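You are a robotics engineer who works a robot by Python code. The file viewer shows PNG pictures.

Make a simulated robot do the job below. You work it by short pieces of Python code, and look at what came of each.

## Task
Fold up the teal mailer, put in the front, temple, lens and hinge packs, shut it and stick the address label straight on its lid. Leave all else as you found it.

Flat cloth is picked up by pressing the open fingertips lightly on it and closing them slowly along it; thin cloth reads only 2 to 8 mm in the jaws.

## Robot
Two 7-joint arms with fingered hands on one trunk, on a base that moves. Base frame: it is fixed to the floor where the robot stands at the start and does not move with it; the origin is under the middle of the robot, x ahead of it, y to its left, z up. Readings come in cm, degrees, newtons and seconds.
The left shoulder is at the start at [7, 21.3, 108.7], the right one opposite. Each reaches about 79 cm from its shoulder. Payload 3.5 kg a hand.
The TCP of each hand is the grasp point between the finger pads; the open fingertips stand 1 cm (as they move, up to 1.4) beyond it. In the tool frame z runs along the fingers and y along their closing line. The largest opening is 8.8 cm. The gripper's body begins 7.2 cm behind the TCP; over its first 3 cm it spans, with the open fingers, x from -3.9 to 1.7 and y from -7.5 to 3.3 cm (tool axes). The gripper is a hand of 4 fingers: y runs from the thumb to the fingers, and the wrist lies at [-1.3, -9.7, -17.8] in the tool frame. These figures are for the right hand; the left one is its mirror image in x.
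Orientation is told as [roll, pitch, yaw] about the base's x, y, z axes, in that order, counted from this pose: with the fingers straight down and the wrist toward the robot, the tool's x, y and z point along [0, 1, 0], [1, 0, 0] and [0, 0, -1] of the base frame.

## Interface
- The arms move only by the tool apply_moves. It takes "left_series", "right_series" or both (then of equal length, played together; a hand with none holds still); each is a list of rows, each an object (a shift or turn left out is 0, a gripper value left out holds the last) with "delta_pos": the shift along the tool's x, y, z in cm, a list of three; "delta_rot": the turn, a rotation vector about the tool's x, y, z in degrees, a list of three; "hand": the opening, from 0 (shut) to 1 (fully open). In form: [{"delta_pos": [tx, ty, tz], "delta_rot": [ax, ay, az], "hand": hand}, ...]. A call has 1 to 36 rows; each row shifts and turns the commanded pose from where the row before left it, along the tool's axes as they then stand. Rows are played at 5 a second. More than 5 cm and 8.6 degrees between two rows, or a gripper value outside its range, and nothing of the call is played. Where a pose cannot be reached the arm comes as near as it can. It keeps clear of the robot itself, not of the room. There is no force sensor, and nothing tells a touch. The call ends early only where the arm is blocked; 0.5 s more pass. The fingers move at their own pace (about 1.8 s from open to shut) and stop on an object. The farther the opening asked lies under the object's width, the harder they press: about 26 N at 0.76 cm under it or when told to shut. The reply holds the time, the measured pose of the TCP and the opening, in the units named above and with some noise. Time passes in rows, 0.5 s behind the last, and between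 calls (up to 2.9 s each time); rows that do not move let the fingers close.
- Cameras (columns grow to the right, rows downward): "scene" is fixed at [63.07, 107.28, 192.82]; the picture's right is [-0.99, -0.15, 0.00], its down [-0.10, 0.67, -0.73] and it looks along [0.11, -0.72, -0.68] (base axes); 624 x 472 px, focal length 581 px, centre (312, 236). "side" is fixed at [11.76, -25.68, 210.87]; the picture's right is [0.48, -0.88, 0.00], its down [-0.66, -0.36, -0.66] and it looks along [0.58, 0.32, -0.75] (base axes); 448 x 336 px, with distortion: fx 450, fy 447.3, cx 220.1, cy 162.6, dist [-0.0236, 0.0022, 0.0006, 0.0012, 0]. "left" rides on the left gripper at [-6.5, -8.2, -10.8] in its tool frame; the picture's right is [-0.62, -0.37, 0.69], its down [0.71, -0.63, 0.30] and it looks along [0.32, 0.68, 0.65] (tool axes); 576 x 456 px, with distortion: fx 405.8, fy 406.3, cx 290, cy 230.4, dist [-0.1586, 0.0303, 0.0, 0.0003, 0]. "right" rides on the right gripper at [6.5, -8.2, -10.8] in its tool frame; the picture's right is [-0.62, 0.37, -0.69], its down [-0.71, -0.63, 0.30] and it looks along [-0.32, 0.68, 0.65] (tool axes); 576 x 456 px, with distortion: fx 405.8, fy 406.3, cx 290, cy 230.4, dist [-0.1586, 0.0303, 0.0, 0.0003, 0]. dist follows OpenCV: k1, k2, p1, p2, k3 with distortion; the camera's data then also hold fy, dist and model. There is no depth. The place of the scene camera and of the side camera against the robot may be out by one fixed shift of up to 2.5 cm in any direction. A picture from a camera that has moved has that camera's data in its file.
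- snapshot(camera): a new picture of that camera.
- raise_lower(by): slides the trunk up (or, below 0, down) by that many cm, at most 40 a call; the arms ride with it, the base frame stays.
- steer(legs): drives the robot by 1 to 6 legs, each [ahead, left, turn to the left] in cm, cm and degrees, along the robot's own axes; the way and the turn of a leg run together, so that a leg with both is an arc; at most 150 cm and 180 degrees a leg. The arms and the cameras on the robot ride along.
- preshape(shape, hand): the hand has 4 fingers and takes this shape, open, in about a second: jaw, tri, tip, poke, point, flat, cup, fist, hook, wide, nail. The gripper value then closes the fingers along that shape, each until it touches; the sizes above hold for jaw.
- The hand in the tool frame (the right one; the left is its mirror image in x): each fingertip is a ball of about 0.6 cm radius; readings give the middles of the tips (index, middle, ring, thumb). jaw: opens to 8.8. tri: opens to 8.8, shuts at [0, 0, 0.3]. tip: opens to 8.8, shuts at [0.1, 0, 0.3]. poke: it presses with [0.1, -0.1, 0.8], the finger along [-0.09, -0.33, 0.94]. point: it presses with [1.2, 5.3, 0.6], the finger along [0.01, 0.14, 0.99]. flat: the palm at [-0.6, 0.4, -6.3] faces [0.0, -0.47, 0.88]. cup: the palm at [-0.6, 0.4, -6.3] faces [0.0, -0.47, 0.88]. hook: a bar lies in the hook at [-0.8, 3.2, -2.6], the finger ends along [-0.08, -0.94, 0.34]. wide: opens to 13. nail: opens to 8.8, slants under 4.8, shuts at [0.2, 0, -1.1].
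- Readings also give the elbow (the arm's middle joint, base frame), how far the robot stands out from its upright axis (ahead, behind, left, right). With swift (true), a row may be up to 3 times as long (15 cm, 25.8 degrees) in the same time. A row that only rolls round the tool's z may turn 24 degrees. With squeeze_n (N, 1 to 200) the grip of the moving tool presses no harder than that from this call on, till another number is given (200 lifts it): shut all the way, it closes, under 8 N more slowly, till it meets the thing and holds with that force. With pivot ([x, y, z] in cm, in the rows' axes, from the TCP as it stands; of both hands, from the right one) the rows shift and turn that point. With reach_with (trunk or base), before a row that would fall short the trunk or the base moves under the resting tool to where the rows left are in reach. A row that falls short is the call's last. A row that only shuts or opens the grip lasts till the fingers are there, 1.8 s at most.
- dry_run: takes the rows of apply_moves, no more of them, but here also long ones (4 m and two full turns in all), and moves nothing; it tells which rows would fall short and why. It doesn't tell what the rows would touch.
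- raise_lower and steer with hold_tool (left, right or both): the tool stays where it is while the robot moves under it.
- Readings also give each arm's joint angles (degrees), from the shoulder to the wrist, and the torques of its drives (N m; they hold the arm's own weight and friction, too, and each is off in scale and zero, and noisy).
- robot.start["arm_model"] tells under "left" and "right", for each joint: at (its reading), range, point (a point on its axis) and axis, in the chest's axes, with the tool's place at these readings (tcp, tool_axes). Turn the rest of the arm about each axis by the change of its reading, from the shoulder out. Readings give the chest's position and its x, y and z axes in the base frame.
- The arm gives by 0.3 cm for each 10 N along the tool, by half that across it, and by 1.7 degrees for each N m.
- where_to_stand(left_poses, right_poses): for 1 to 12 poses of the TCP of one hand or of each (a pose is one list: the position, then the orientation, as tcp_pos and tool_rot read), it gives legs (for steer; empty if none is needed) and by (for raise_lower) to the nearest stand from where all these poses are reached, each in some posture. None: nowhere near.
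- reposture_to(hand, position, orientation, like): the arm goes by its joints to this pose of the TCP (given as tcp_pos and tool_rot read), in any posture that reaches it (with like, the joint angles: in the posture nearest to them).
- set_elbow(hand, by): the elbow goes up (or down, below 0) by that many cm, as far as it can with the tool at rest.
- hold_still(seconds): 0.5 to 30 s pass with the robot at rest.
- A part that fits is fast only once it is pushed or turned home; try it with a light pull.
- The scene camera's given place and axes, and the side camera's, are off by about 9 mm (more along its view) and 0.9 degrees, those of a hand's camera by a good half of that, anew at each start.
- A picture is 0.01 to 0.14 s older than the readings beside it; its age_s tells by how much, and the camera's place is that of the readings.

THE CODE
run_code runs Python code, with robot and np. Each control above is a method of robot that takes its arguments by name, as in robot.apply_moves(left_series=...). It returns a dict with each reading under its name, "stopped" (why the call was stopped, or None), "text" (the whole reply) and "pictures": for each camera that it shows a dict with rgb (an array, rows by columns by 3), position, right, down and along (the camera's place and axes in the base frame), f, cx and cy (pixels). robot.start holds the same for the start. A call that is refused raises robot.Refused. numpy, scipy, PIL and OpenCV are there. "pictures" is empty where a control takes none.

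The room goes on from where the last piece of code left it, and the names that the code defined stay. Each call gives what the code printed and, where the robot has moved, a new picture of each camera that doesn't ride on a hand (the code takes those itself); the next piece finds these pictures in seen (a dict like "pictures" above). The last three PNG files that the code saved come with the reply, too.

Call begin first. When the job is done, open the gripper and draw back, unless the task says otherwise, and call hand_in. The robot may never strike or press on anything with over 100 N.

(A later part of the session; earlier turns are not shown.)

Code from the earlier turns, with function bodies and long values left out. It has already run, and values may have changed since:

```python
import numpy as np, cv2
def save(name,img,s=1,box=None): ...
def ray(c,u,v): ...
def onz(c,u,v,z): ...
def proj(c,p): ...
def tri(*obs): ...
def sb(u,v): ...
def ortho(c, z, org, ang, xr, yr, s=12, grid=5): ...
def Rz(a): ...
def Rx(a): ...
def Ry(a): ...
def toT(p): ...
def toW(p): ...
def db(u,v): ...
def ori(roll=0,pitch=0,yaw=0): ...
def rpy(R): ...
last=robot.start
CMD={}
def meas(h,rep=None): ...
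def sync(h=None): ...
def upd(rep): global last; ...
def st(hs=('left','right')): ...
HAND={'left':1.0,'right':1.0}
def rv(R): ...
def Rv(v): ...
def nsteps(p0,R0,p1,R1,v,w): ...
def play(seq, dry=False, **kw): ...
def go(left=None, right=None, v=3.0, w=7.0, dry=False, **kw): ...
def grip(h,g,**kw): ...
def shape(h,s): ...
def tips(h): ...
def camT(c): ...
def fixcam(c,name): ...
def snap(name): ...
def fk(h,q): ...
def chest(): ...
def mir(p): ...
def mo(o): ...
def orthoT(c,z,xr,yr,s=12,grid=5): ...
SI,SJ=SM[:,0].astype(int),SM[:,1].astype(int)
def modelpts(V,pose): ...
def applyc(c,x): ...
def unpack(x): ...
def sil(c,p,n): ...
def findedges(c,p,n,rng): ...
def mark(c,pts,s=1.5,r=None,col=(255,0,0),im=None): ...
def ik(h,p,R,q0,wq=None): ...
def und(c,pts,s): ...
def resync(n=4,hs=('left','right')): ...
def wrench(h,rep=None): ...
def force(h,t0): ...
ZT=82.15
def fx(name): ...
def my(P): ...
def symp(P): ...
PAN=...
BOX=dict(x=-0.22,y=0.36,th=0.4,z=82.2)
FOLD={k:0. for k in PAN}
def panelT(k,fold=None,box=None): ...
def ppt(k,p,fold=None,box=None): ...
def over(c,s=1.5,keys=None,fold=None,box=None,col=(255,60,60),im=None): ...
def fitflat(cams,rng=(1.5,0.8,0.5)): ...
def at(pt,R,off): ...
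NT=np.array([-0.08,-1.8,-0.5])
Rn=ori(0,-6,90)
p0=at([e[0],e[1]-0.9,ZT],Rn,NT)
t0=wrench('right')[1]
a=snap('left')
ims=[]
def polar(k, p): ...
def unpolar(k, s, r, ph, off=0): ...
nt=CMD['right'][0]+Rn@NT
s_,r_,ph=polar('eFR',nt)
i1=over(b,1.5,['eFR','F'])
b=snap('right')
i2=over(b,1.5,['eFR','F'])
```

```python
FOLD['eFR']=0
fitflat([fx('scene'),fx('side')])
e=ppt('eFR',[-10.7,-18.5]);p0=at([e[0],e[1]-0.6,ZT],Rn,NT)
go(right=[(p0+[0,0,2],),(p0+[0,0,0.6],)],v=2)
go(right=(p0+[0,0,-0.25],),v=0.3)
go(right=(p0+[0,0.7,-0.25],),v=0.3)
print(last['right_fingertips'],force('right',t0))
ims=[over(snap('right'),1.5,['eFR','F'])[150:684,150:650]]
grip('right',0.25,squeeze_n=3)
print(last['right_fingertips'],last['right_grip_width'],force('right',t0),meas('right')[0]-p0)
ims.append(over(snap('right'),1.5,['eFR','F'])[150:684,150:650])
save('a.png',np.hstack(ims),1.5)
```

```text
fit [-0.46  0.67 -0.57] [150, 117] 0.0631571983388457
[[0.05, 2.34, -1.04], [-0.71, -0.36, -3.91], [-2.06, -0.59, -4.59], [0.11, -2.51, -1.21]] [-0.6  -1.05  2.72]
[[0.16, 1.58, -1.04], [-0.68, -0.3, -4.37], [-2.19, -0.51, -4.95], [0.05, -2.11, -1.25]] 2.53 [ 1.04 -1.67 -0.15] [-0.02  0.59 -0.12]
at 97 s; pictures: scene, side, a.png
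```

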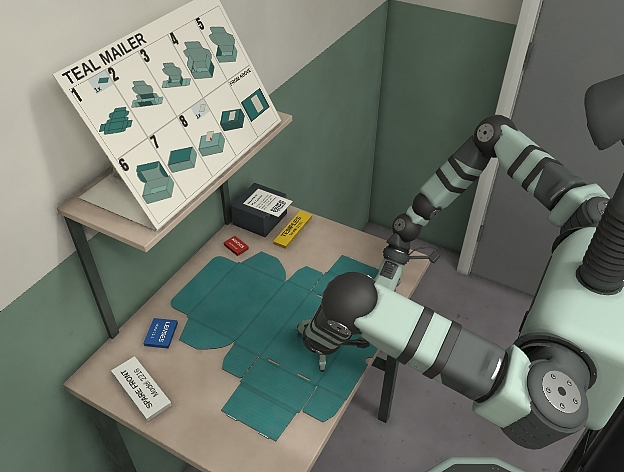

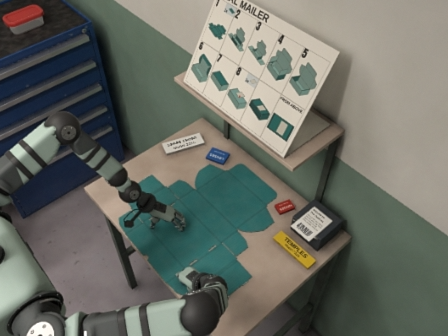

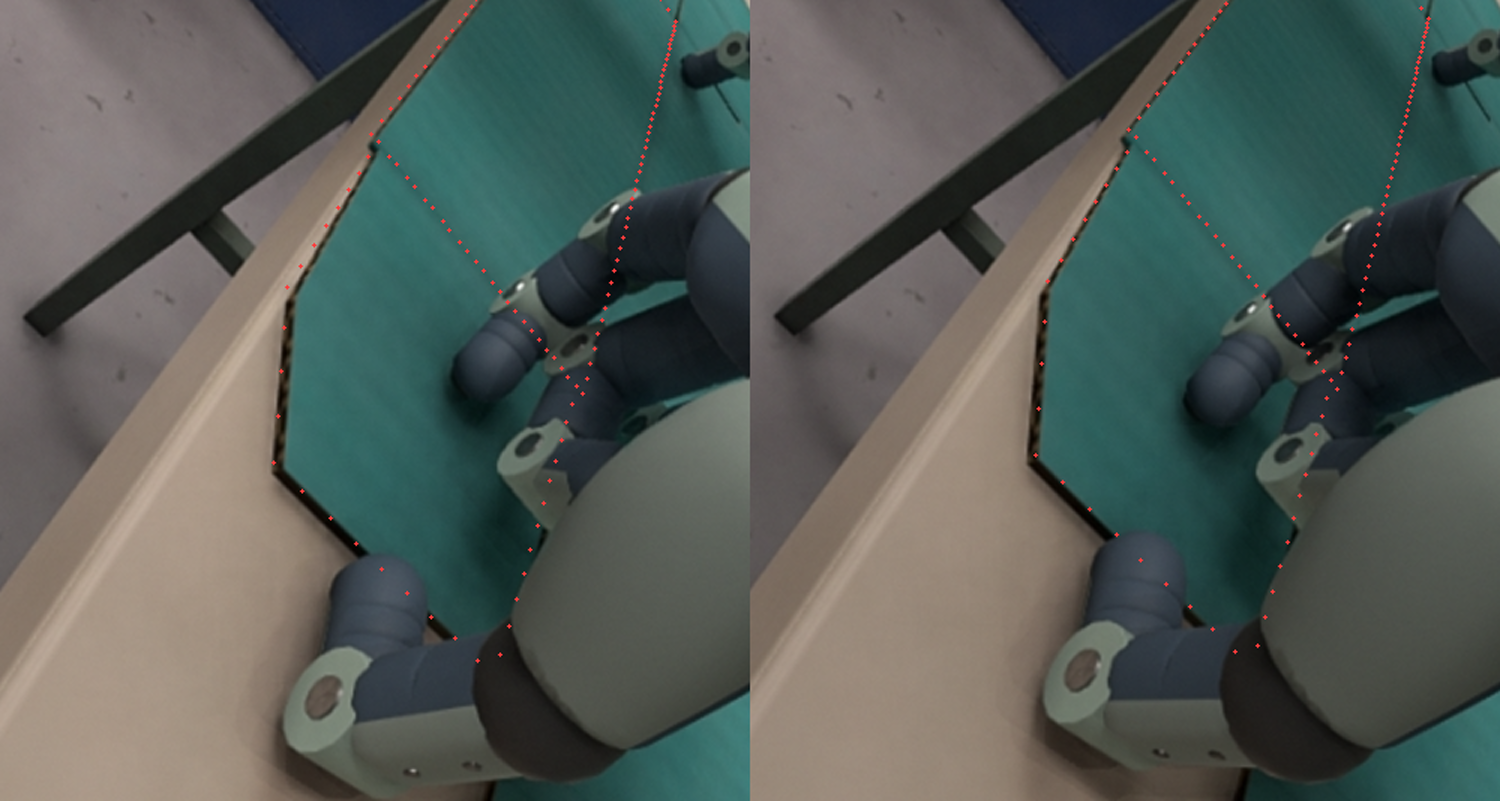

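```python
grip('right',0.1,squeeze_n=3)
print(last['right_fingertips'],last['right_grip_width'],force('right',t0),meas('right')[0]-p0)
crop=lambda im: im[150:684,150:650]
ims=[crop(over(snap('right'),1.5,['eFR','F']))]
th=np.array(last['right_fingertips'][3]);NT2=th+[0,0.45,0.45]
s_,r_,ph=polar('eFR',meas('right')[0]+Rn@NT2);print(s_,r_,ph)
for a0,a1 in[(0,12),(12,26)]:
    go(right=[(at(unpolar('eFR',s_,r_,a),Rn,NT2),) for a in np.arange(a0+2,a1+1,2)],v=1)
    print(last['right_fingertips'],last['right_grip_width'],force('right',t0));FOLD['eFR']=a1
    ims.append(crop(over(snap('right'),1.5,['eFR','F'])))
save('a.png',np.hstack(ims),1.1)
```

```text
[[0.16, 1.58, -1.04], [-0.67, -0.29, -4.36], [-2.12, -0.57, -5.08], [0.05, -2.11, -1.25]] 2.51 [ 1.23 -3.29  0.87] [-0.04  0.59 -0.13]
10.86825721215548 6.958248095953792 1.0878086570394352
[[0.28, 1.49, -1.11], [-0.67, -0.29, -4.36], [-2.12, -0.57, -5.08], [0.12, -1.81, -1.14]] 1.94 [ 0.23 -2.43 -2.71]
[[0.32, 0.84, -1.04], [-0.84, -0.28, -4.15], [-2.12, -0.58, -4.79], [0.1, -1.08, -1.23]] 0.87 [-0.54  0.12 -0.23]
at 107 s; pictures: scene, side, a.png
```

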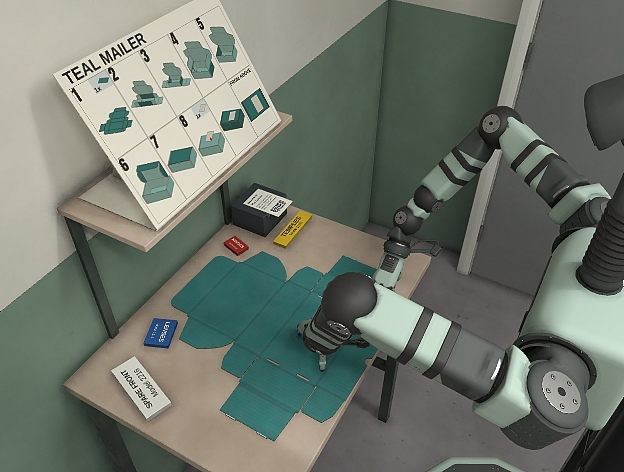

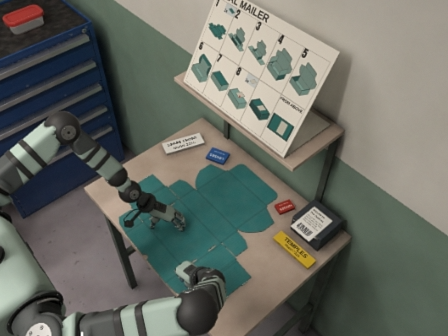

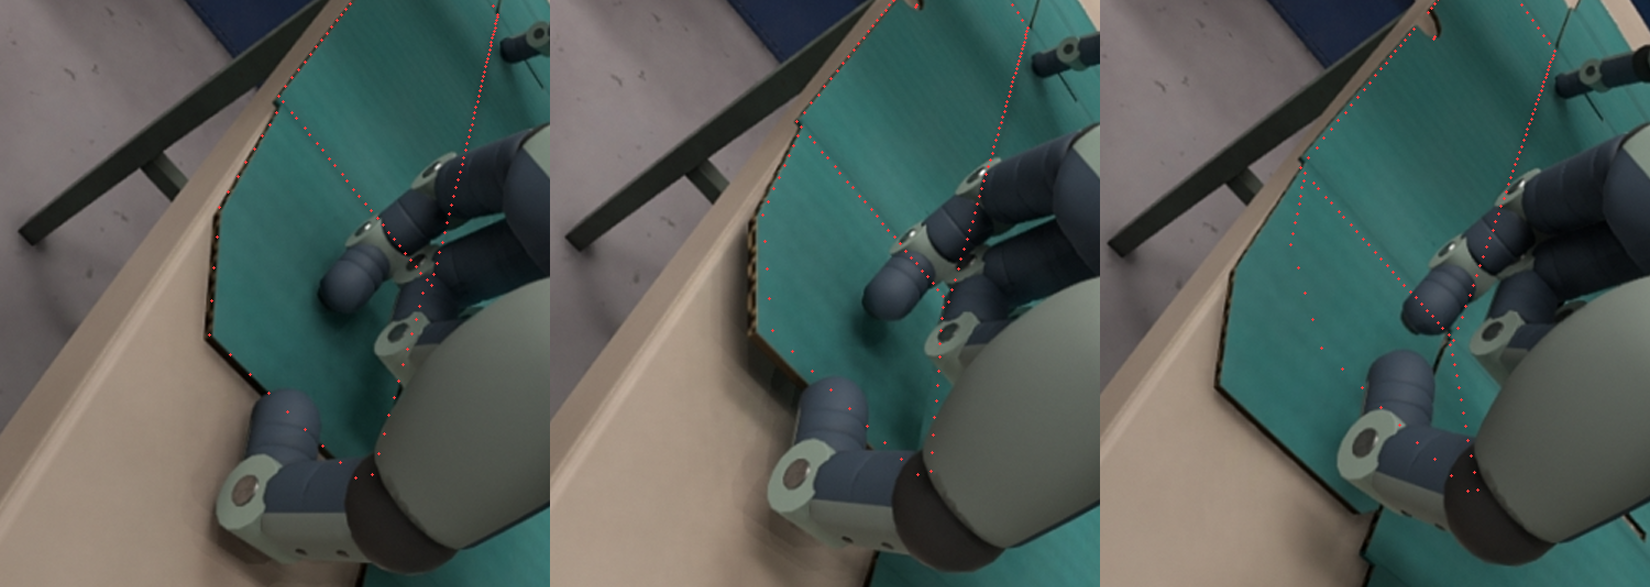

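```python
FOLD['eFR']=0
go(left=([-3.2,5,90],),right=(CMD['right'][0]+[0,0,5],),v=2,squeeze_n=200)
grip('right',0.4)
shape('left','nail');grip('left',0.4)
Rp=ori(0,8,0);NI=np.array([0,1.7,-0.45])
fitflat([fx('scene'),fx('side')])
eL=ppt('iL',[7.05,23.5]);eR=ppt('iR',[7.05,-23.5]);print(eL,eR)
pl=at([eL[0]+1.0,eL[1],ZT],Rp,NI);pr=at([eR[0]+1.0,eR[1],ZT],Rp,NI)
go(left=[(pl+[0,0,8],Rp),(pl+[0,0,1],Rp)],right=[(pr+[0,0,8],Rp),(pr+[0,0,1],Rp)],v=3)
st();print(tips('left')[0],tips('right')[0])
go(left=(pl+[0,0,-0.15],),right=(pr+[0,0,-0.15],),v=0.4)
st();print(tips('left')[0],tips('right')[0])
go(left=(pl+[-4.2,0,-0.15],),right=(pr+[-4.0,0,-0.15],),v=0.4)
st();print(tips('left')[0],tips('right')[0])
BOX['x']-=3;fitflat([snap('scene'),snap('side')],rng=(2,1.5,0.8,0.5))
```

```text
fit [-0.46  0.78 -1.22] [150, 110] 0.06178841760130148
[ 7.09 24.12 82.2 ] [  6.09 -22.86  82.2 ]
l: p=[ 6.15 24.11 82.98] rpy=[-0.   8.1 -0.2] w=3.5 nail err=[-0.2  -0.01  0.04] rerr=[ 0.   0.1 -0.2] q= [109  16  13  78  10  -2 -18] elb [-20.  28. 125.]
r: p=[  5.3  -22.81  82.88] rpy=[-0.1  8.3  0.1] w=3.51 nail err=[-0.04  0.06 -0.06] rerr=[-0.1  0.3  0.1] q= [104  21  32  77  25   2 -28] elb [-21. -31. 123.]
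[ 8.53 24.06 83.75] [  7.78 -22.71  83.59]
l: p=[ 6.04 24.02 81.96] rpy=[-0.   8.   0.2] w=3.5 nail err=[-0.3  -0.11  0.17] rerr=[-0.  -0.   0.2] q= [107  16  13  76  10  -2 -18] elb [-20.  28. 124.]
r: p=[  5.26 -22.84  81.84] rpy=[-0.1  8.1 -0.1] w=3.58 nail err=[-0.08  0.02  0.05] rerr=[-0.1  0.1 -0.1] q= [102  21  32  76  24   2 -28] elb [-20. -31. 122.]
[ 8.42 23.99 82.74] [  7.66 -22.73  82.66]
l: p=[ 1.82 24.01 82.09] rpy=[-0.   8.   0.2] w=3.57 nail err=[-0.32 -0.11  0.3 ] rerr=[-0.  -0.   0.2] q= [111  19  14  89  11   7 -19] elb [-21.  29. 126.]
r: p=[  1.44 -22.75  81.92] rpy=[-0.1  8.   0. ] w=3.58 nail err=[0.1  0.11 0.13] rerr=[-0.1  0.   0. ] q= [106  26  32  88  26  10 -28] elb [-22. -34. 124.]
[ 4.35 23.93 82.86] [  3.94 -22.62  82.55]
fit [-3.32  0.63 -0.35] [123, 84] 0.06006407325656261
at 121 s; pictures: scene, side
```

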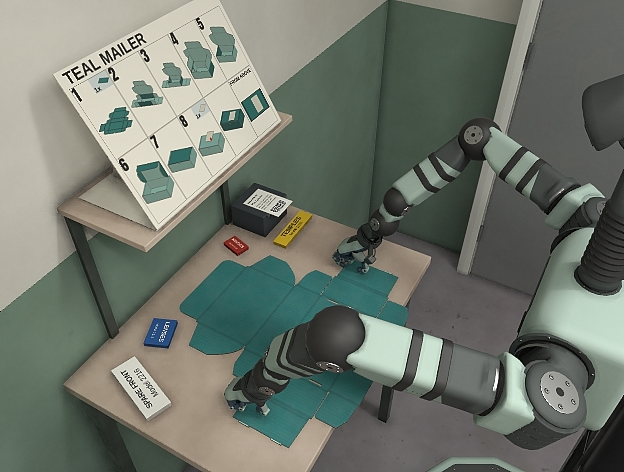

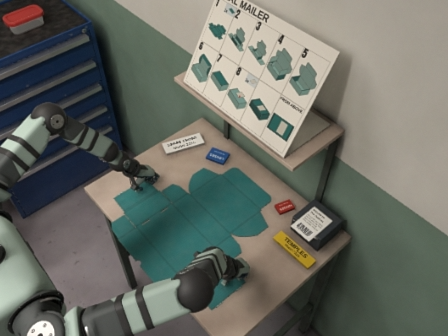

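```python
go(left=[(CMD['left'][0]+[0.6,0,0.3],),(CMD['left'][0]+[1,0,8],)],right=[(CMD['right'][0]+[0.6,0,0.3],),(CMD['right'][0]+[1,0,8],)],v=2)
shape('left','jaw');grip('right',0.55)
print(last['right_fingertips'])
Rh=ori(0,0,-85);Rf=ori(0,-15,0)
TB=np.array(last['right_fingertips'][3])
go(left=[([-3,12,92],ori(0,0,-50)),([-4.3,5.5,87],Rh)],right=[([-12,-12,92],Rf),(at([-20.5,-6,88],Rf,TB),Rf)],v=3)
st()
go(left=([-4.3,5.5,83.6],),right=(at([-20.0,-6,81.2],Rf,TB),),v=1.5)
tl=wrench('left')[1]
go(left=([-4.3,5.5,82.0],),v=0.4)
st();print(force('left',tl),tips('right'))
b=snap('right');a=snap('left')
save('a.png',np.hstack([over(a),over(b)]))
```

```text
[[0.03, 3.04, -0.94], [-0.79, -0.28, -3.86], [-2.16, -0.62, -4.71], [0.02, -2.99, -1.18]]
clock: 127.7
left_tcp_pos: [73.34, 30.64, 88.02]
left_tool_rot: [-0.1, 0.2, -98.2]
left_grip_width: 8.02
left_shape: jaw
left_fingertips: [[-0.56, 4.96, 0.23], [0.89, 5.06, 0.33], [2.32, 5.07, 0.02], [0.0, -5.16, 0.1]]
left_joint angles: [116.6, 11.8, 14.8, 92.7, -18.9, -18.1, -74.9]
left_joint torques: [11.27, -0.28, 3.14, -1.4, -1.06, 0.29, 0.18]
left_elbow: [64.56, 53.9, 128.9]
right_tcp_pos: [57.57, 21.17, 89.02]
right_tool_rot: [-0.3, -14.6, -20.2]
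right_grip_width: 4.88
right_shape: nail
right_fingertips: [[0.03, 3.04, -0.94], [-0.79, -0.28, -3.86], [-2.16, -0.62, -4.71], [0.02, -2.99, -
Traceback (most recent call last):
  File "code27", line 7, in <module>
    go(left=[([-3,12,92],ori(0,0,-50)),([-4.3,5.5,87],Rh)],right=[([-12,-12,92],Rf),(at([-20.5,-6,88],Rf,TB),Rf)],v=3)
    ~~^^^^^^^^^^^^^^^^^^^^^^^^^^^^^^^^^^^^^^^^^^^^^^^^^^^^^^^^^^^^^^^^^^^^^^^^^^^^^^^^^^^^^^^^^^^^^^^^^^^^^^^^^^^^^^^^
  File "code6", line 51, in go
    return play(seq,dry=dry,**kw)
  File "code6", line 27, in play
    raise RuntimeError('stopped')
RuntimeError: stopped
at 128 s; pictures: scene, side
```

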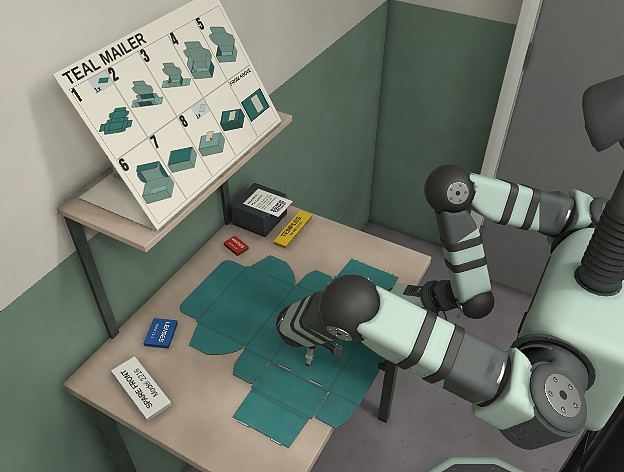

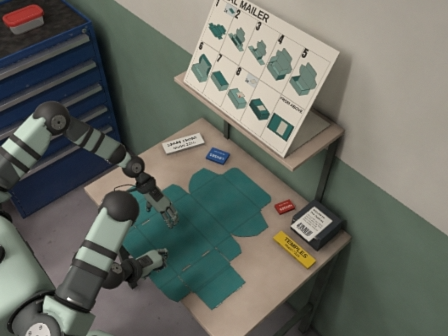

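```python
print([x for x in last['text'].split('\n') if 'reach' in x or 'short' in x]);st()
import inspect
def play(seq,dry=False,**kw):
    n=len(next(iter(seq.values())));out=None
    for i0 in range(0,n,36):
        args={};end={}
        for h,L in seq.items():
            p,R=CMD[h];rows=[]
            for (q,Q,g) in L[i0:i0+36]:
                row={'delta_pos':[float(x) for x in R.T@(q-p)],'delta_rot':[float(x) for x in rv(R.T@Q)]}
                if g is not None: row['hand']=float(np.clip(g,0,1))
                rows.append(row);p,R=q,Q
            args[h+'_series']=rows;end[h]=(np.array(p),R)
        if dry: return robot.dry_run(**args)['text']
        out=upd(robot.apply_moves(**args,**kw))
        for h in seq:
            gs=[x[2] for x in seq[h][i0:i0+36] if x[2] is not None]
            if gs: HAND[h]=gs[-1]
        if out.get('stopped') or 'short' in out['text']:
            print([x for x in out['text'].split('\n') if not x.startswith(('left_','right_','chest','trunk','robot x','stands','clock'))])
            for h in seq: sync(h)
            st();raise RuntimeError('stopped')
        CMD.update(end)
    return out
```

```text
["right hand out of reach, approached as far as the arm can: row 12 (row 12: the arm would meet the robot's body; short by 0.9 cm and 0.0 degrees)"]
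l: p=[-4.21  6.59 88.02] rpy=[ -0.1   0.2 -77.9] w=8.02 jaw err=[0. 0. 0.] rerr=[0. 0. 0.] q= [117  12  15  93 -19 -18 -75] elb [-21.  25. 129.]
r: p=[-15.71  -7.76  89.02] rpy=[ -0.3 -14.6   0.1] w=4.88 nail err=[0. 0. 0.] rerr=[0. 0. 0.] q= [113 -22  40 136  84  46  76] elb [-23.  -9. 127.]
at 128 s; pictures: none, as the robot has not moved
```

```python
go(left=([0,8,92],),right=([-10,-10,92],),v=3)
upd(robot.steer(legs=[[-7,0,0]]));upd(robot.hold_still(seconds=1));sync()
x_,y_,hd=last['robot x, y, heading'];print(toT([x_,y_,0]),hd)
upd(robot.set_elbow(hand='right',by=-5));sync('right');st()
go(left=[([-4.3,5.5,87],Rh)],right=[(at([-20.5,-6,88],Rf,TB),Rf)],v=3)
st()
go(left=([-4.3,5.5,83.6],),right=(at([-20.0,-6,81.2],Rf,TB),),v=1.5)
tl=wrench('left')[1]
go(left=([-4.3,5.5,82.0],),v=0.4)
st();print(force('left',tl),tips('right'))
b=snap('right');a=snap('left')
save('a.png',np.hstack([over(a),over(b)]))
```

```text
[-62.51  -0.7    0.  ] -20.9
l: p=[-7.12  7.94 92.09] rpy=[ -0.    0.2 -77.7] w=8.02 jaw err=[-0.03 -0.16 -0.01] rerr=[0. 0. 0.] q= [118  13  15  84 -19 -28 -72] elb [-28.  26. 130.]
r: p=[-17.15  -9.97  91.84] rpy=[ -0.  -14.7  -0.1] w=4.88 nail err=[0. 0. 0.] rerr=[0. 0. 0.] q= [109   9  53 130  81  51  37] elb [-27. -25. 127.]
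l: p=[-4.49  5.41 87.02] rpy=[ -0.1   0.  -85.1] w=8.02 jaw err=[-0.19 -0.09  0.02] rerr=[-0.   0.1 -0.1] q= [104   8  18  64 -22 -37 -74] elb [-25.  24. 123.]
r: p=[-17.11  -5.97  87.82] rpy=[  0.2 -15.1   0. ] w=4.88 nail err=[0.19 0.05 0.19] rerr=[ 0.2 -0.1  0.1] q= [108  -8  44 122  75  50  46] elb [-27. -16. 125.]
l: p=[-4.24  5.28 82.96] rpy=[  0.7  -1.5 -85.3] w=8.41 jaw err=[ 0.06 -0.22  0.96] rerr=[-1.4 -0.8 -0.3] q= [ 96   8  19  56 -23 -37 -76] elb [-25.  23. 119.]
r: p=[-16.87  -5.8   81.19] rpy=[  0.3 -15.6  -0.1] w=4.93 nail err=[-0.07  0.22  0.36] rerr=[ 0.3 -0.6 -0. ] q= [ 97 -10  37 111  67  56  40] elb [-26. -15. 120.]
[-2.6   1.36 14.61] [[-14.18  -5.81  82.95]
 [-18.18  -6.61  84.83]
 [-18.74  -7.99  85.55]
 [-20.07  -5.79  81.52]]
at 141 s; pictures: scene, side, a.png
```

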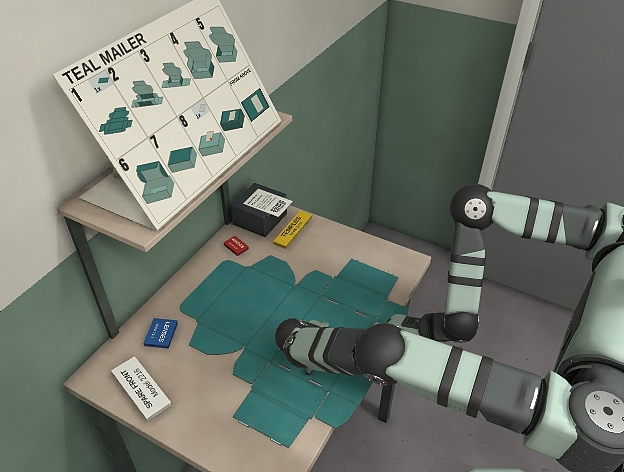

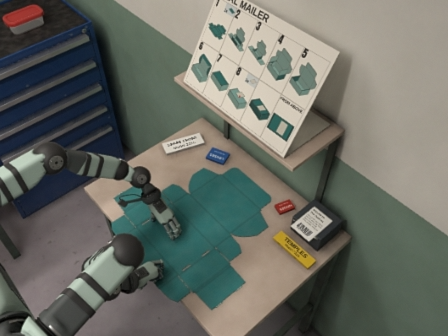

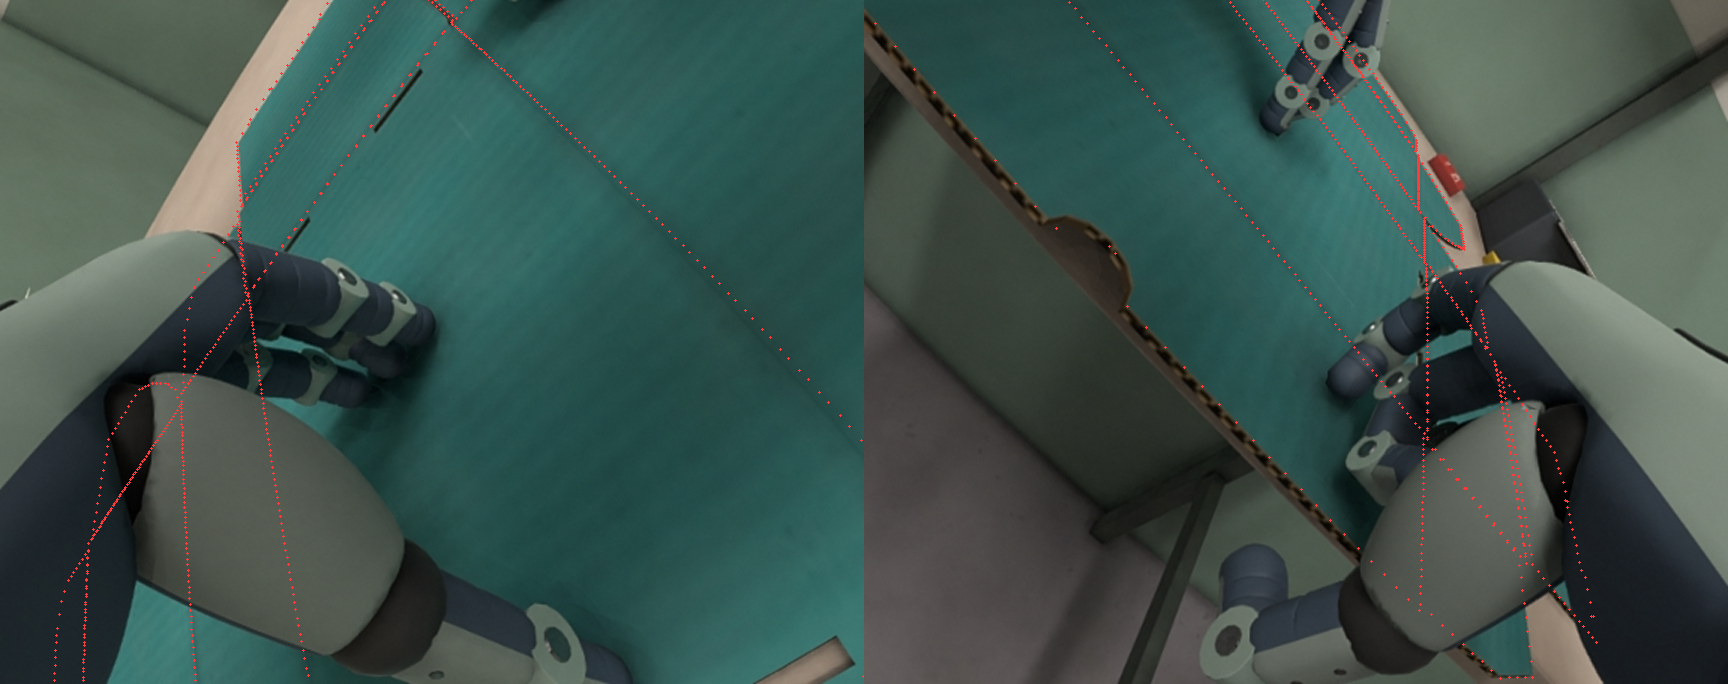

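```python
Rf=ori(0,-25,0)
go(right=[(at([-20.0,-6,80.9],Rf,TB),Rf),(at([-16.8,-6,80.9],Rf,TB),Rf)],v=1,w=4)
print(tips('right'));tr=wrench('right')[1]
s_,r_,ph=polar('F',tips('right')[3]);print(s_,r_,ph)
def arc(k,s,r,a0,a1,off,Rfun,tip,step=4):
    n=max(1,int(np.ceil(abs(a1-a0)/step)));out=[]
    for a in np.linspace(a0,a1,n+1)[1:]:
        R=Rfun(a) if callable(Rfun) else Rfun
        out.append((at(unpolar(k,s,r(a) if callable(r) else r,a,off),R,tip),R))
    return out
RF=lambda a: ori(0,-25+20*min(max(a,0),90)/90,0)
go(right=arc('F',s_,5.9,-4,20,-0.8,RF,TB));print(force('right',tr),force('left',tl),last['right_fingertips'][3])
go(right=arc('F',s_,5.9,20,45,-0.8,RF,TB));print(force('right',tr),force('left',tl),last['right_fingertips'][3])
FOLD['F']=45;st()
b=snap('right');a=snap('left')
save('a.png',np.hstack([over(a,keys=['F','eFR','eFL','base']),over(b,keys=['F','eFR','eFL','base'])]))
```

```text
[[-11.37  -5.89  83.37]
 [-15.58  -6.68  84.53]
 [-16.24  -8.05  85.16]
 [-16.96  -5.91  80.86]]
-6.632456923835877 6.245550461416265 -12.35711287465115
[-0.27  0.86 -4.53] [ 0.79 -1.69 13.36] [-0.01, -3.08, -1.12]
[-1.45  0.21 -7.07] [ 1.32 -1.81 13.24] [-0.01, -3.08, -1.12]
l: p=[-4.03  5.1  83.06] rpy=[  0.7  -1.3 -85.1] w=7.75 jaw err=[ 0.27 -0.4   1.06] rerr=[-1.2 -0.8 -0.1] q= [ 99   7  18  59 -24 -36 -74] elb [-26.  23. 119.]
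r: p=[-12.62  -5.94  85.46] rpy=[  0.1 -15.5   0.1] w=4.87 nail err=[-0.22  0.    0.02] rerr=[ 0.1 -0.5  0.1] q= [111  -6  38 112  54  47  28] elb [-27. -17. 125.]
at 148 s; pictures: scene, side, a.png
```

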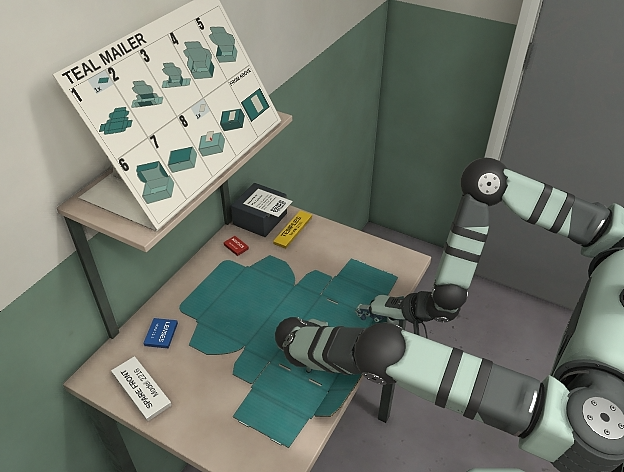

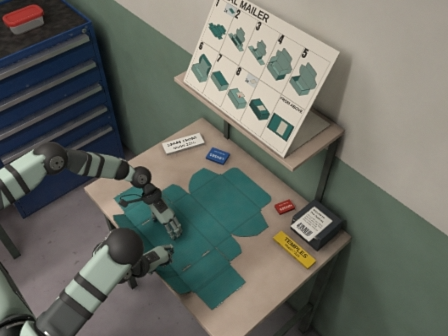

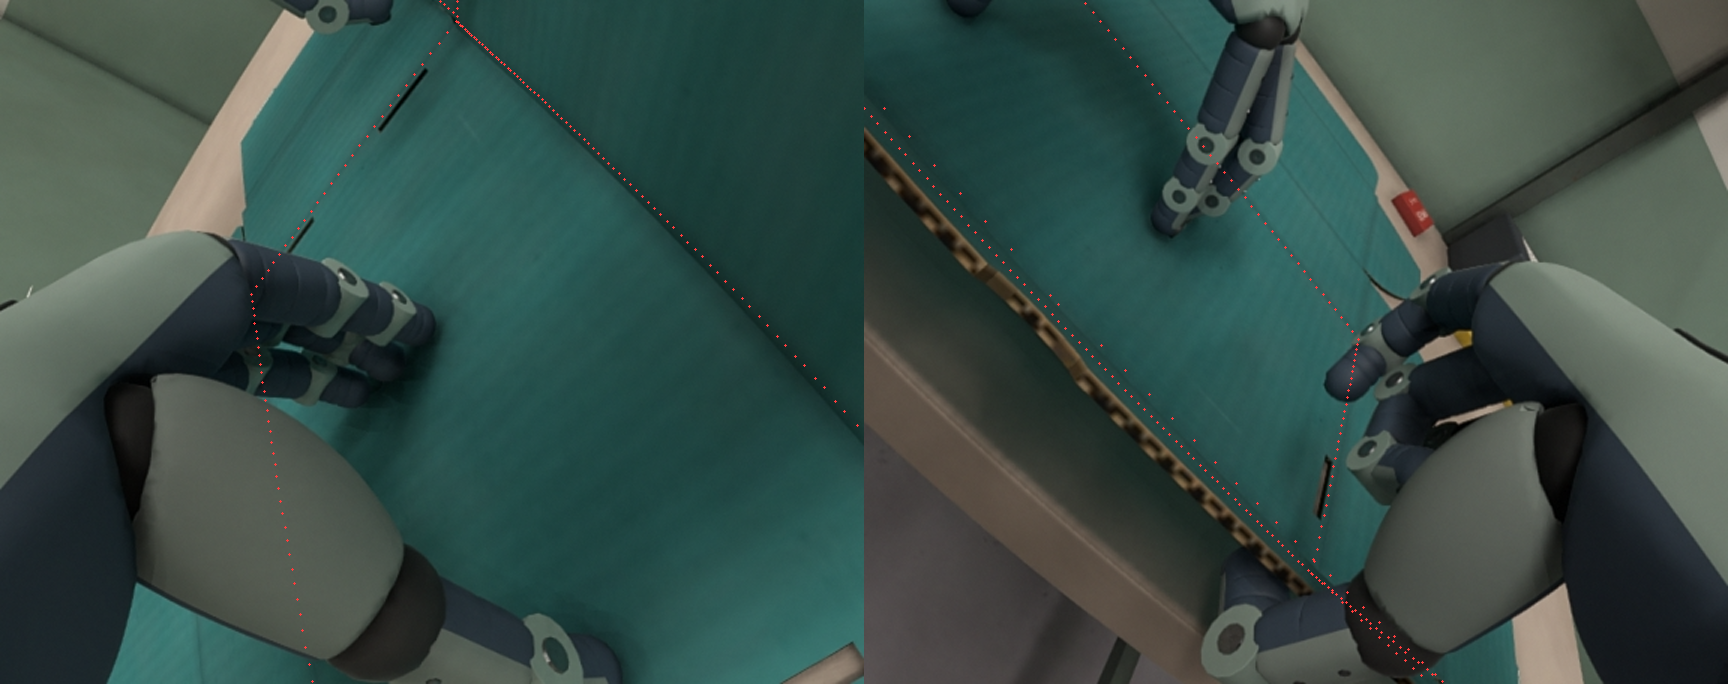

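```python
go(right=arc('F',s_,5.9,45,70,-0.8,RF,TB));print(force('right',tr),force('left',tl))
go(right=arc('F',s_,5.9,70,92,-0.8,RF,TB));print(force('right',tr),force('left',tl))
FOLD['F']=90;K=['F','eFR','eFL','base']
i1=over(snap('right'),keys=K)
go(right=arc('F',s_,5.9,92,25,-0.8,RF,TB,8));print(force('right',tr),force('left',tl))
b=snap('right');sc=snap('scene');sd=snap('side')
i2=None
for a_,col in[(50,(255,0,0)),(60,(255,255,0)),(70,(0,0,255)),(80,(255,0,255))]:
    i2=over(b,keys=['F'],fold={**FOLD,'F':a_},col=col,im=i2)
save('a.png',np.hstack([i1,i2]))
```

```text
[-5.47 -1.64 -5.2 ] [ 1.02 -1.29 14.6 ]
[-7.39 -2.89 -2.92] [ 2.08 -1.58 13.92]
[-1.61 -0.1   0.33] [ 2.45 -3.15 13.42]
at 160 s; pictures: scene, side, a.png
```

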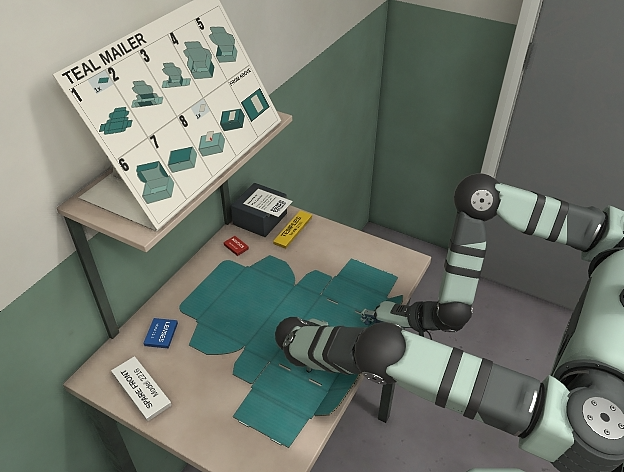

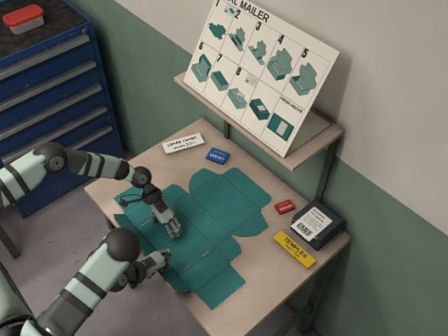

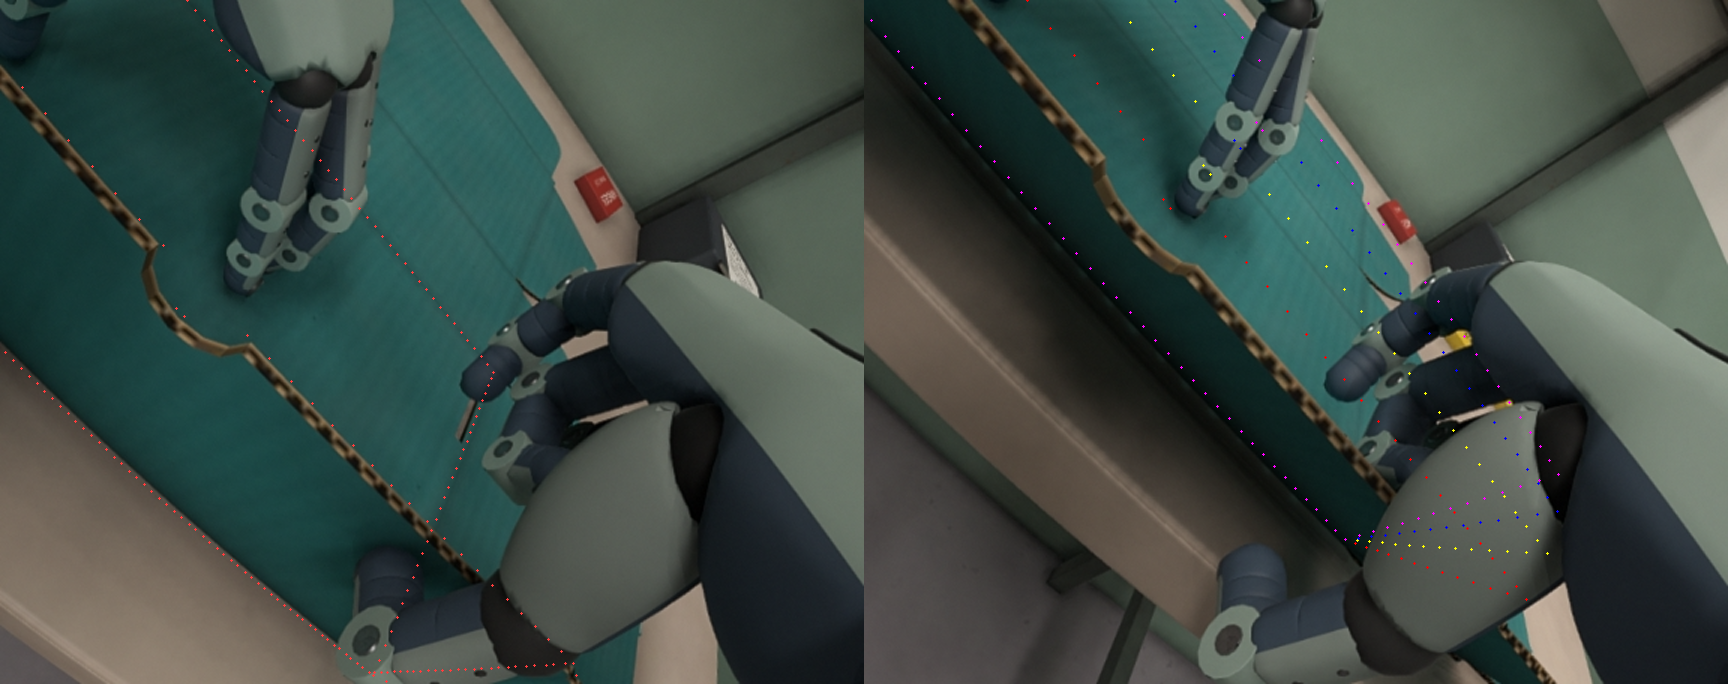

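```python
go(right=(CMD['right'][0]+[-0.5,0,2.6],),v=1)
b=snap('right');i2=None
for a_,col in[(40,(0,255,0)),(50,(255,0,0)),(60,(255,255,0)),(70,(0,0,255))]:
    i2=over(b,keys=['F'],fold={**FOLD,'F':a_},col=col,im=i2)
def edgeang(k,c,u,v,r):
    # angle of panel k whose line at radius r passes through pixel
    best=[]
    for a in np.arange(-20,200,0.5):
        q=np.array([unpolar(k,s,r,a) for s in np.linspace(-12,12,49)]);d=q-c['position'];ok=(d@c['along'])/np.linalg.norm(d,axis=1)>0.6
        if ok.sum()<2: continue
        uv=proj(c,q[ok]);A=uv[:-1];B=uv[1:];t=np.clip(((np.array([u,v])-A)*(B-A)).sum(1)/((B-A)**2).sum(1),0,1)
        best.append((np.linalg.norm(A+(B-A)*t[:,None]-[u,v],axis=1).min(),a))
    return sorted(best)[:3]
save('a.png',i2)
```

```text
at 163 s; pictures: scene, side, a.png
```

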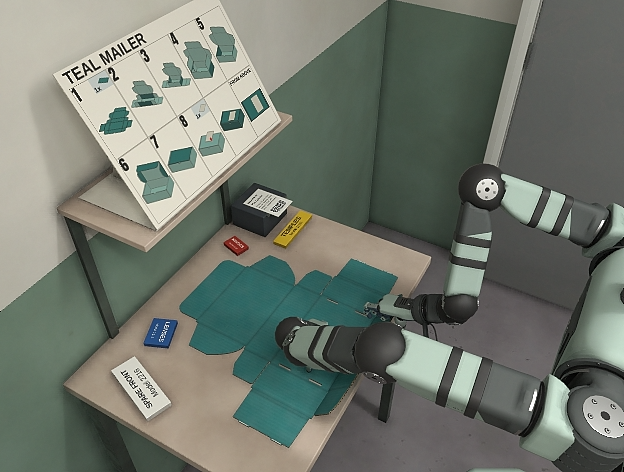

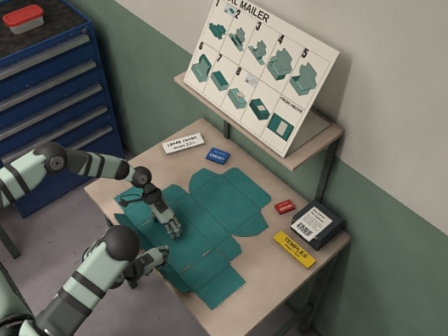

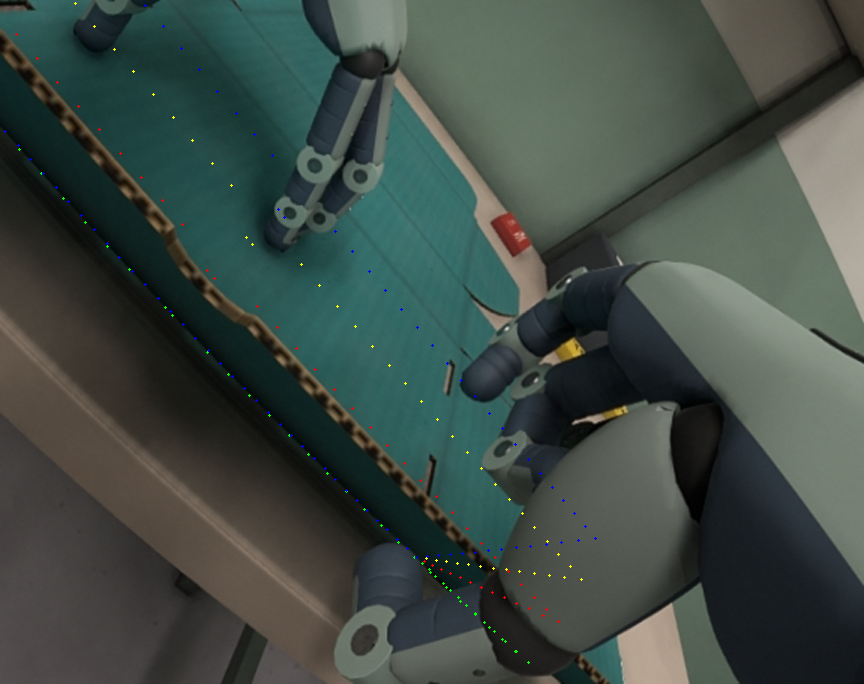

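```python
go(left=[([-4.3,5.5,84],),([-1.5,5.5,84],)],v=1)
go(left=([-1.5,5.5,82.0],),v=0.5)
RF=lambda a: ori(0,-25+25*min(max(a,0),120)/120,0)
go(right=arc('F',s_,5.9,40,100,-0.8,RF,TB,5));print(force('right',tr),force('left',tl))
go(right=arc('F',s_,5.9,100,136,-0.8,RF,TB,4));print(force('right',tr),force('left',tl))
FOLD['F']=135
i1=over(snap('right'),keys=K)
go(right=arc('F',s_,5.9,136,90,-0.8,RF,TB,8)+arc('F',s_,lambda a:6.3,90,60,-0.8,RF,TB,8));print(force('right',tr),force('left',tl))
b=snap('right');i2=None
for a_,col in[(70,(0,255,0)),(80,(255,0,0)),(90,(255,255,0)),(100,(0,0,255))]:
    i2=over(b,keys=['F'],fold={**FOLD,'F':a_},col=col,im=i2)
save('a.png',np.hstack([i1,i2]))
```

```text
[-7.74 -2.82 -1.8 ] [-0.69  1.85 14.63]
[-9.53 -1.75  0.14] [ 0.76  0.42 14.06]
[-4.9  -3.38  8.12] [-0.06  0.57 13.91]
at 178 s; pictures: scene, side, a.png
```

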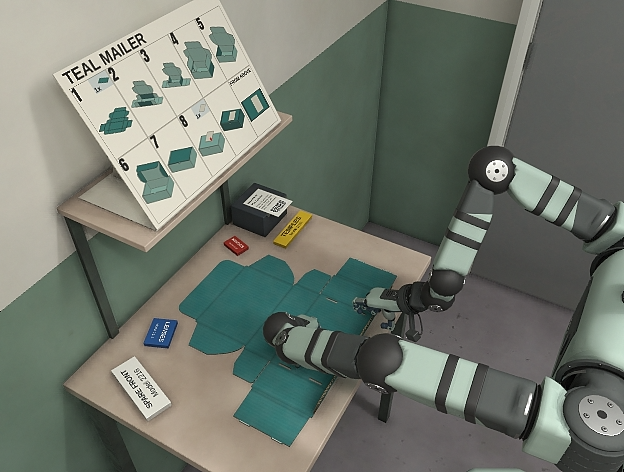

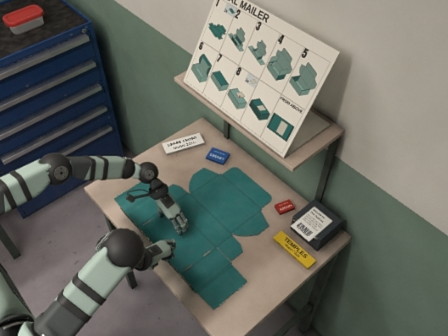

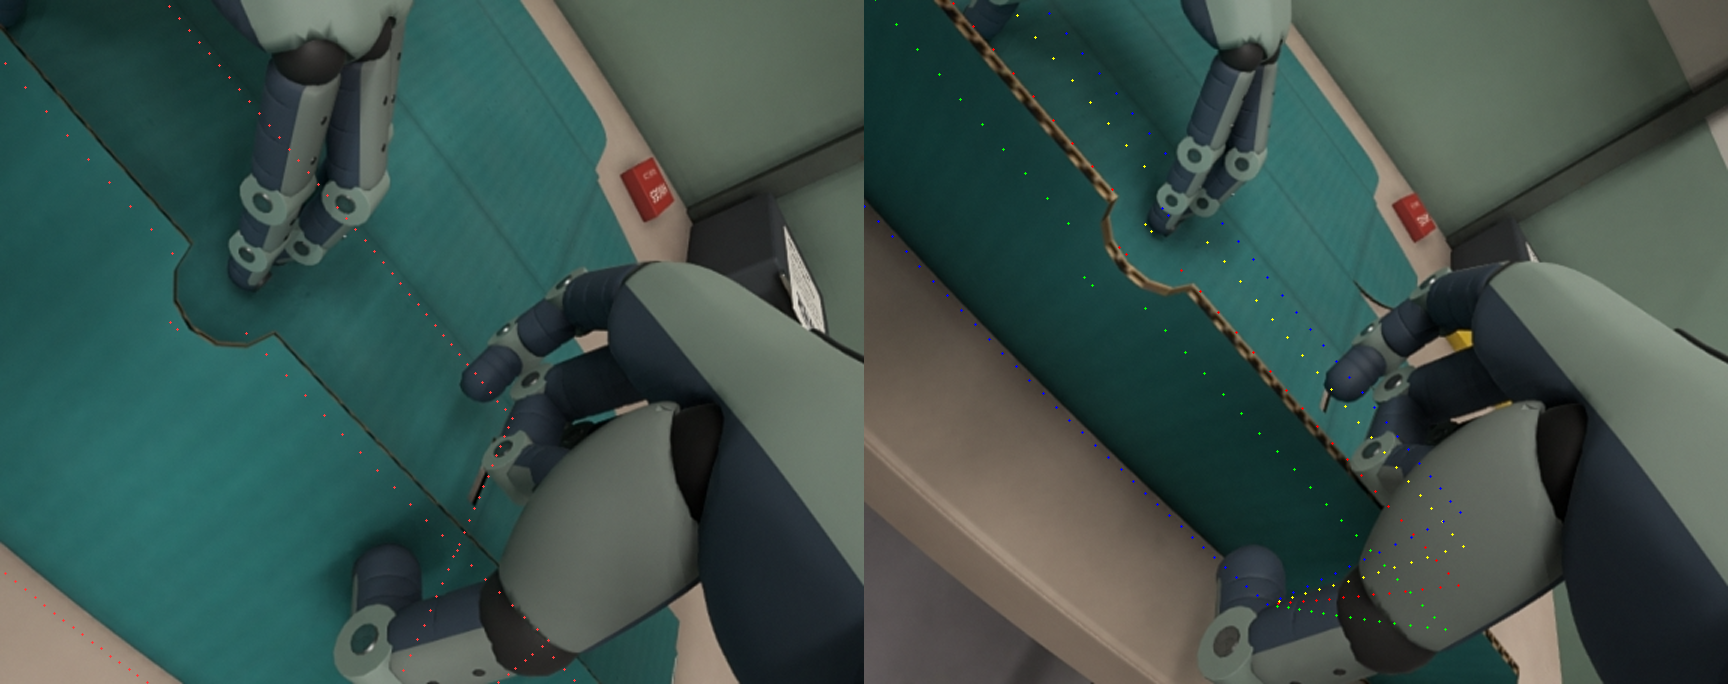

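```python
go(right=[(CMD['right'][0]+[0,0,3],),(CMD['right'][0]+[-1,0,8],)],v=1.5)
SKIP=set(np.where(SI<=4)[0])
_fe=findedges
def findedges(c,p,n,rng):
    o=_fe(c,p,n,rng)
    return o[[int(k) not in SKIP for k in o[:,0]]] if len(o) else o
fitflat([snap('scene'),snap('side')])
b=snap('right');i2=None
for a_,col in[(70,(0,255,0)),(80,(255,0,0)),(90,(255,255,0))]:
    i2=over(b,keys=['F'],fold={**FOLD,'F':a_},col=col,im=i2)
save('a.png',i2)
```

```text
fit [-3.09  0.39  0.18] [123, 97] 0.05760406353595471
at 185 s; pictures: scene, side, a.png
```

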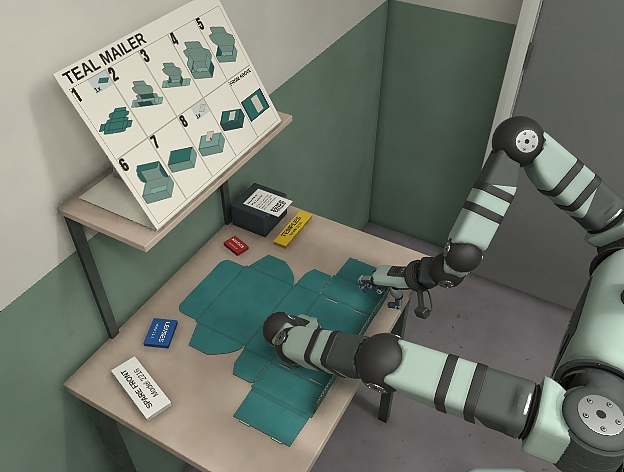

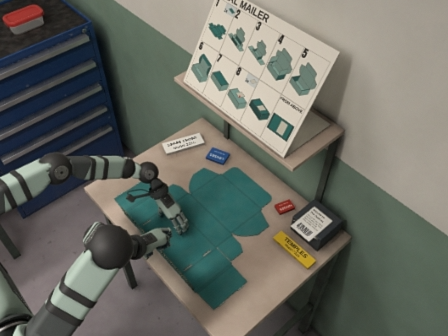

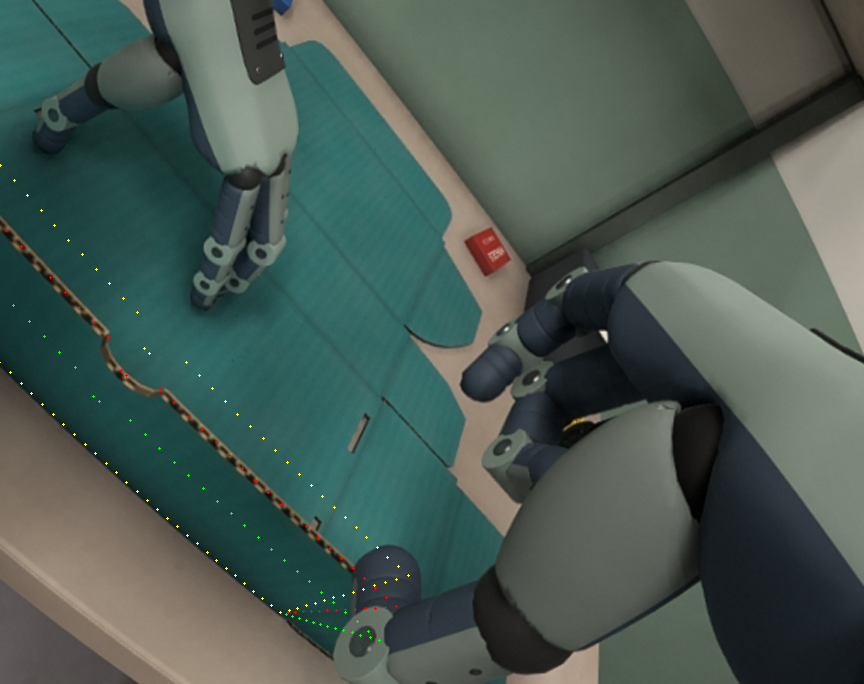

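```python
FOLD['F']=80
pth=[(at(unpolar('F',s_,9,62,-0.8),RF(70),TB),RF(70)),(at(unpolar('F',s_,6.0,70,-0.8),RF(70),TB),RF(70))]
go(right=pth,v=1.5)
go(right=arc('F',s_,5.9,70,135,-0.8,RF,TB,6)+arc('F',s_,5.9,135,151,-0.8,RF,TB,3));print(force('right',tr),force('left',tl),polar('F',tips('right')[3]))
FOLD['F']=153
i1=over(snap('right'),keys=K)
go(right=arc('F',s_,5.9,151,80,-0.8,RF,TB,8))
go(right=[(CMD['right'][0]+[-0.8,0,1],),(CMD['right'][0]+[-2,0,7],)],v=1.5)
fitflat([snap('scene'),snap('side')])
b=snap('right');i2=None
for a_,col in[(80,(255,0,0)),(90,(255,255,0)),(100,(0,0,255))]:
    i2=over(b,keys=['F'],fold={**FOLD,'F':a_},col=col,im=i2)
save('a.png',np.hstack([i1,i2]))
```

```text
[-17.85  -3.14  11.62] [ 5.58 -0.3   9.85] (np.float64(-6.68040649823201), np.float64(6.148341389505779), np.float64(136.93912224290773))
fit [-2.77  0.3   1.45] [121, 94] 0.060265721932262595
at 200 s; pictures: scene, side, a.png
```

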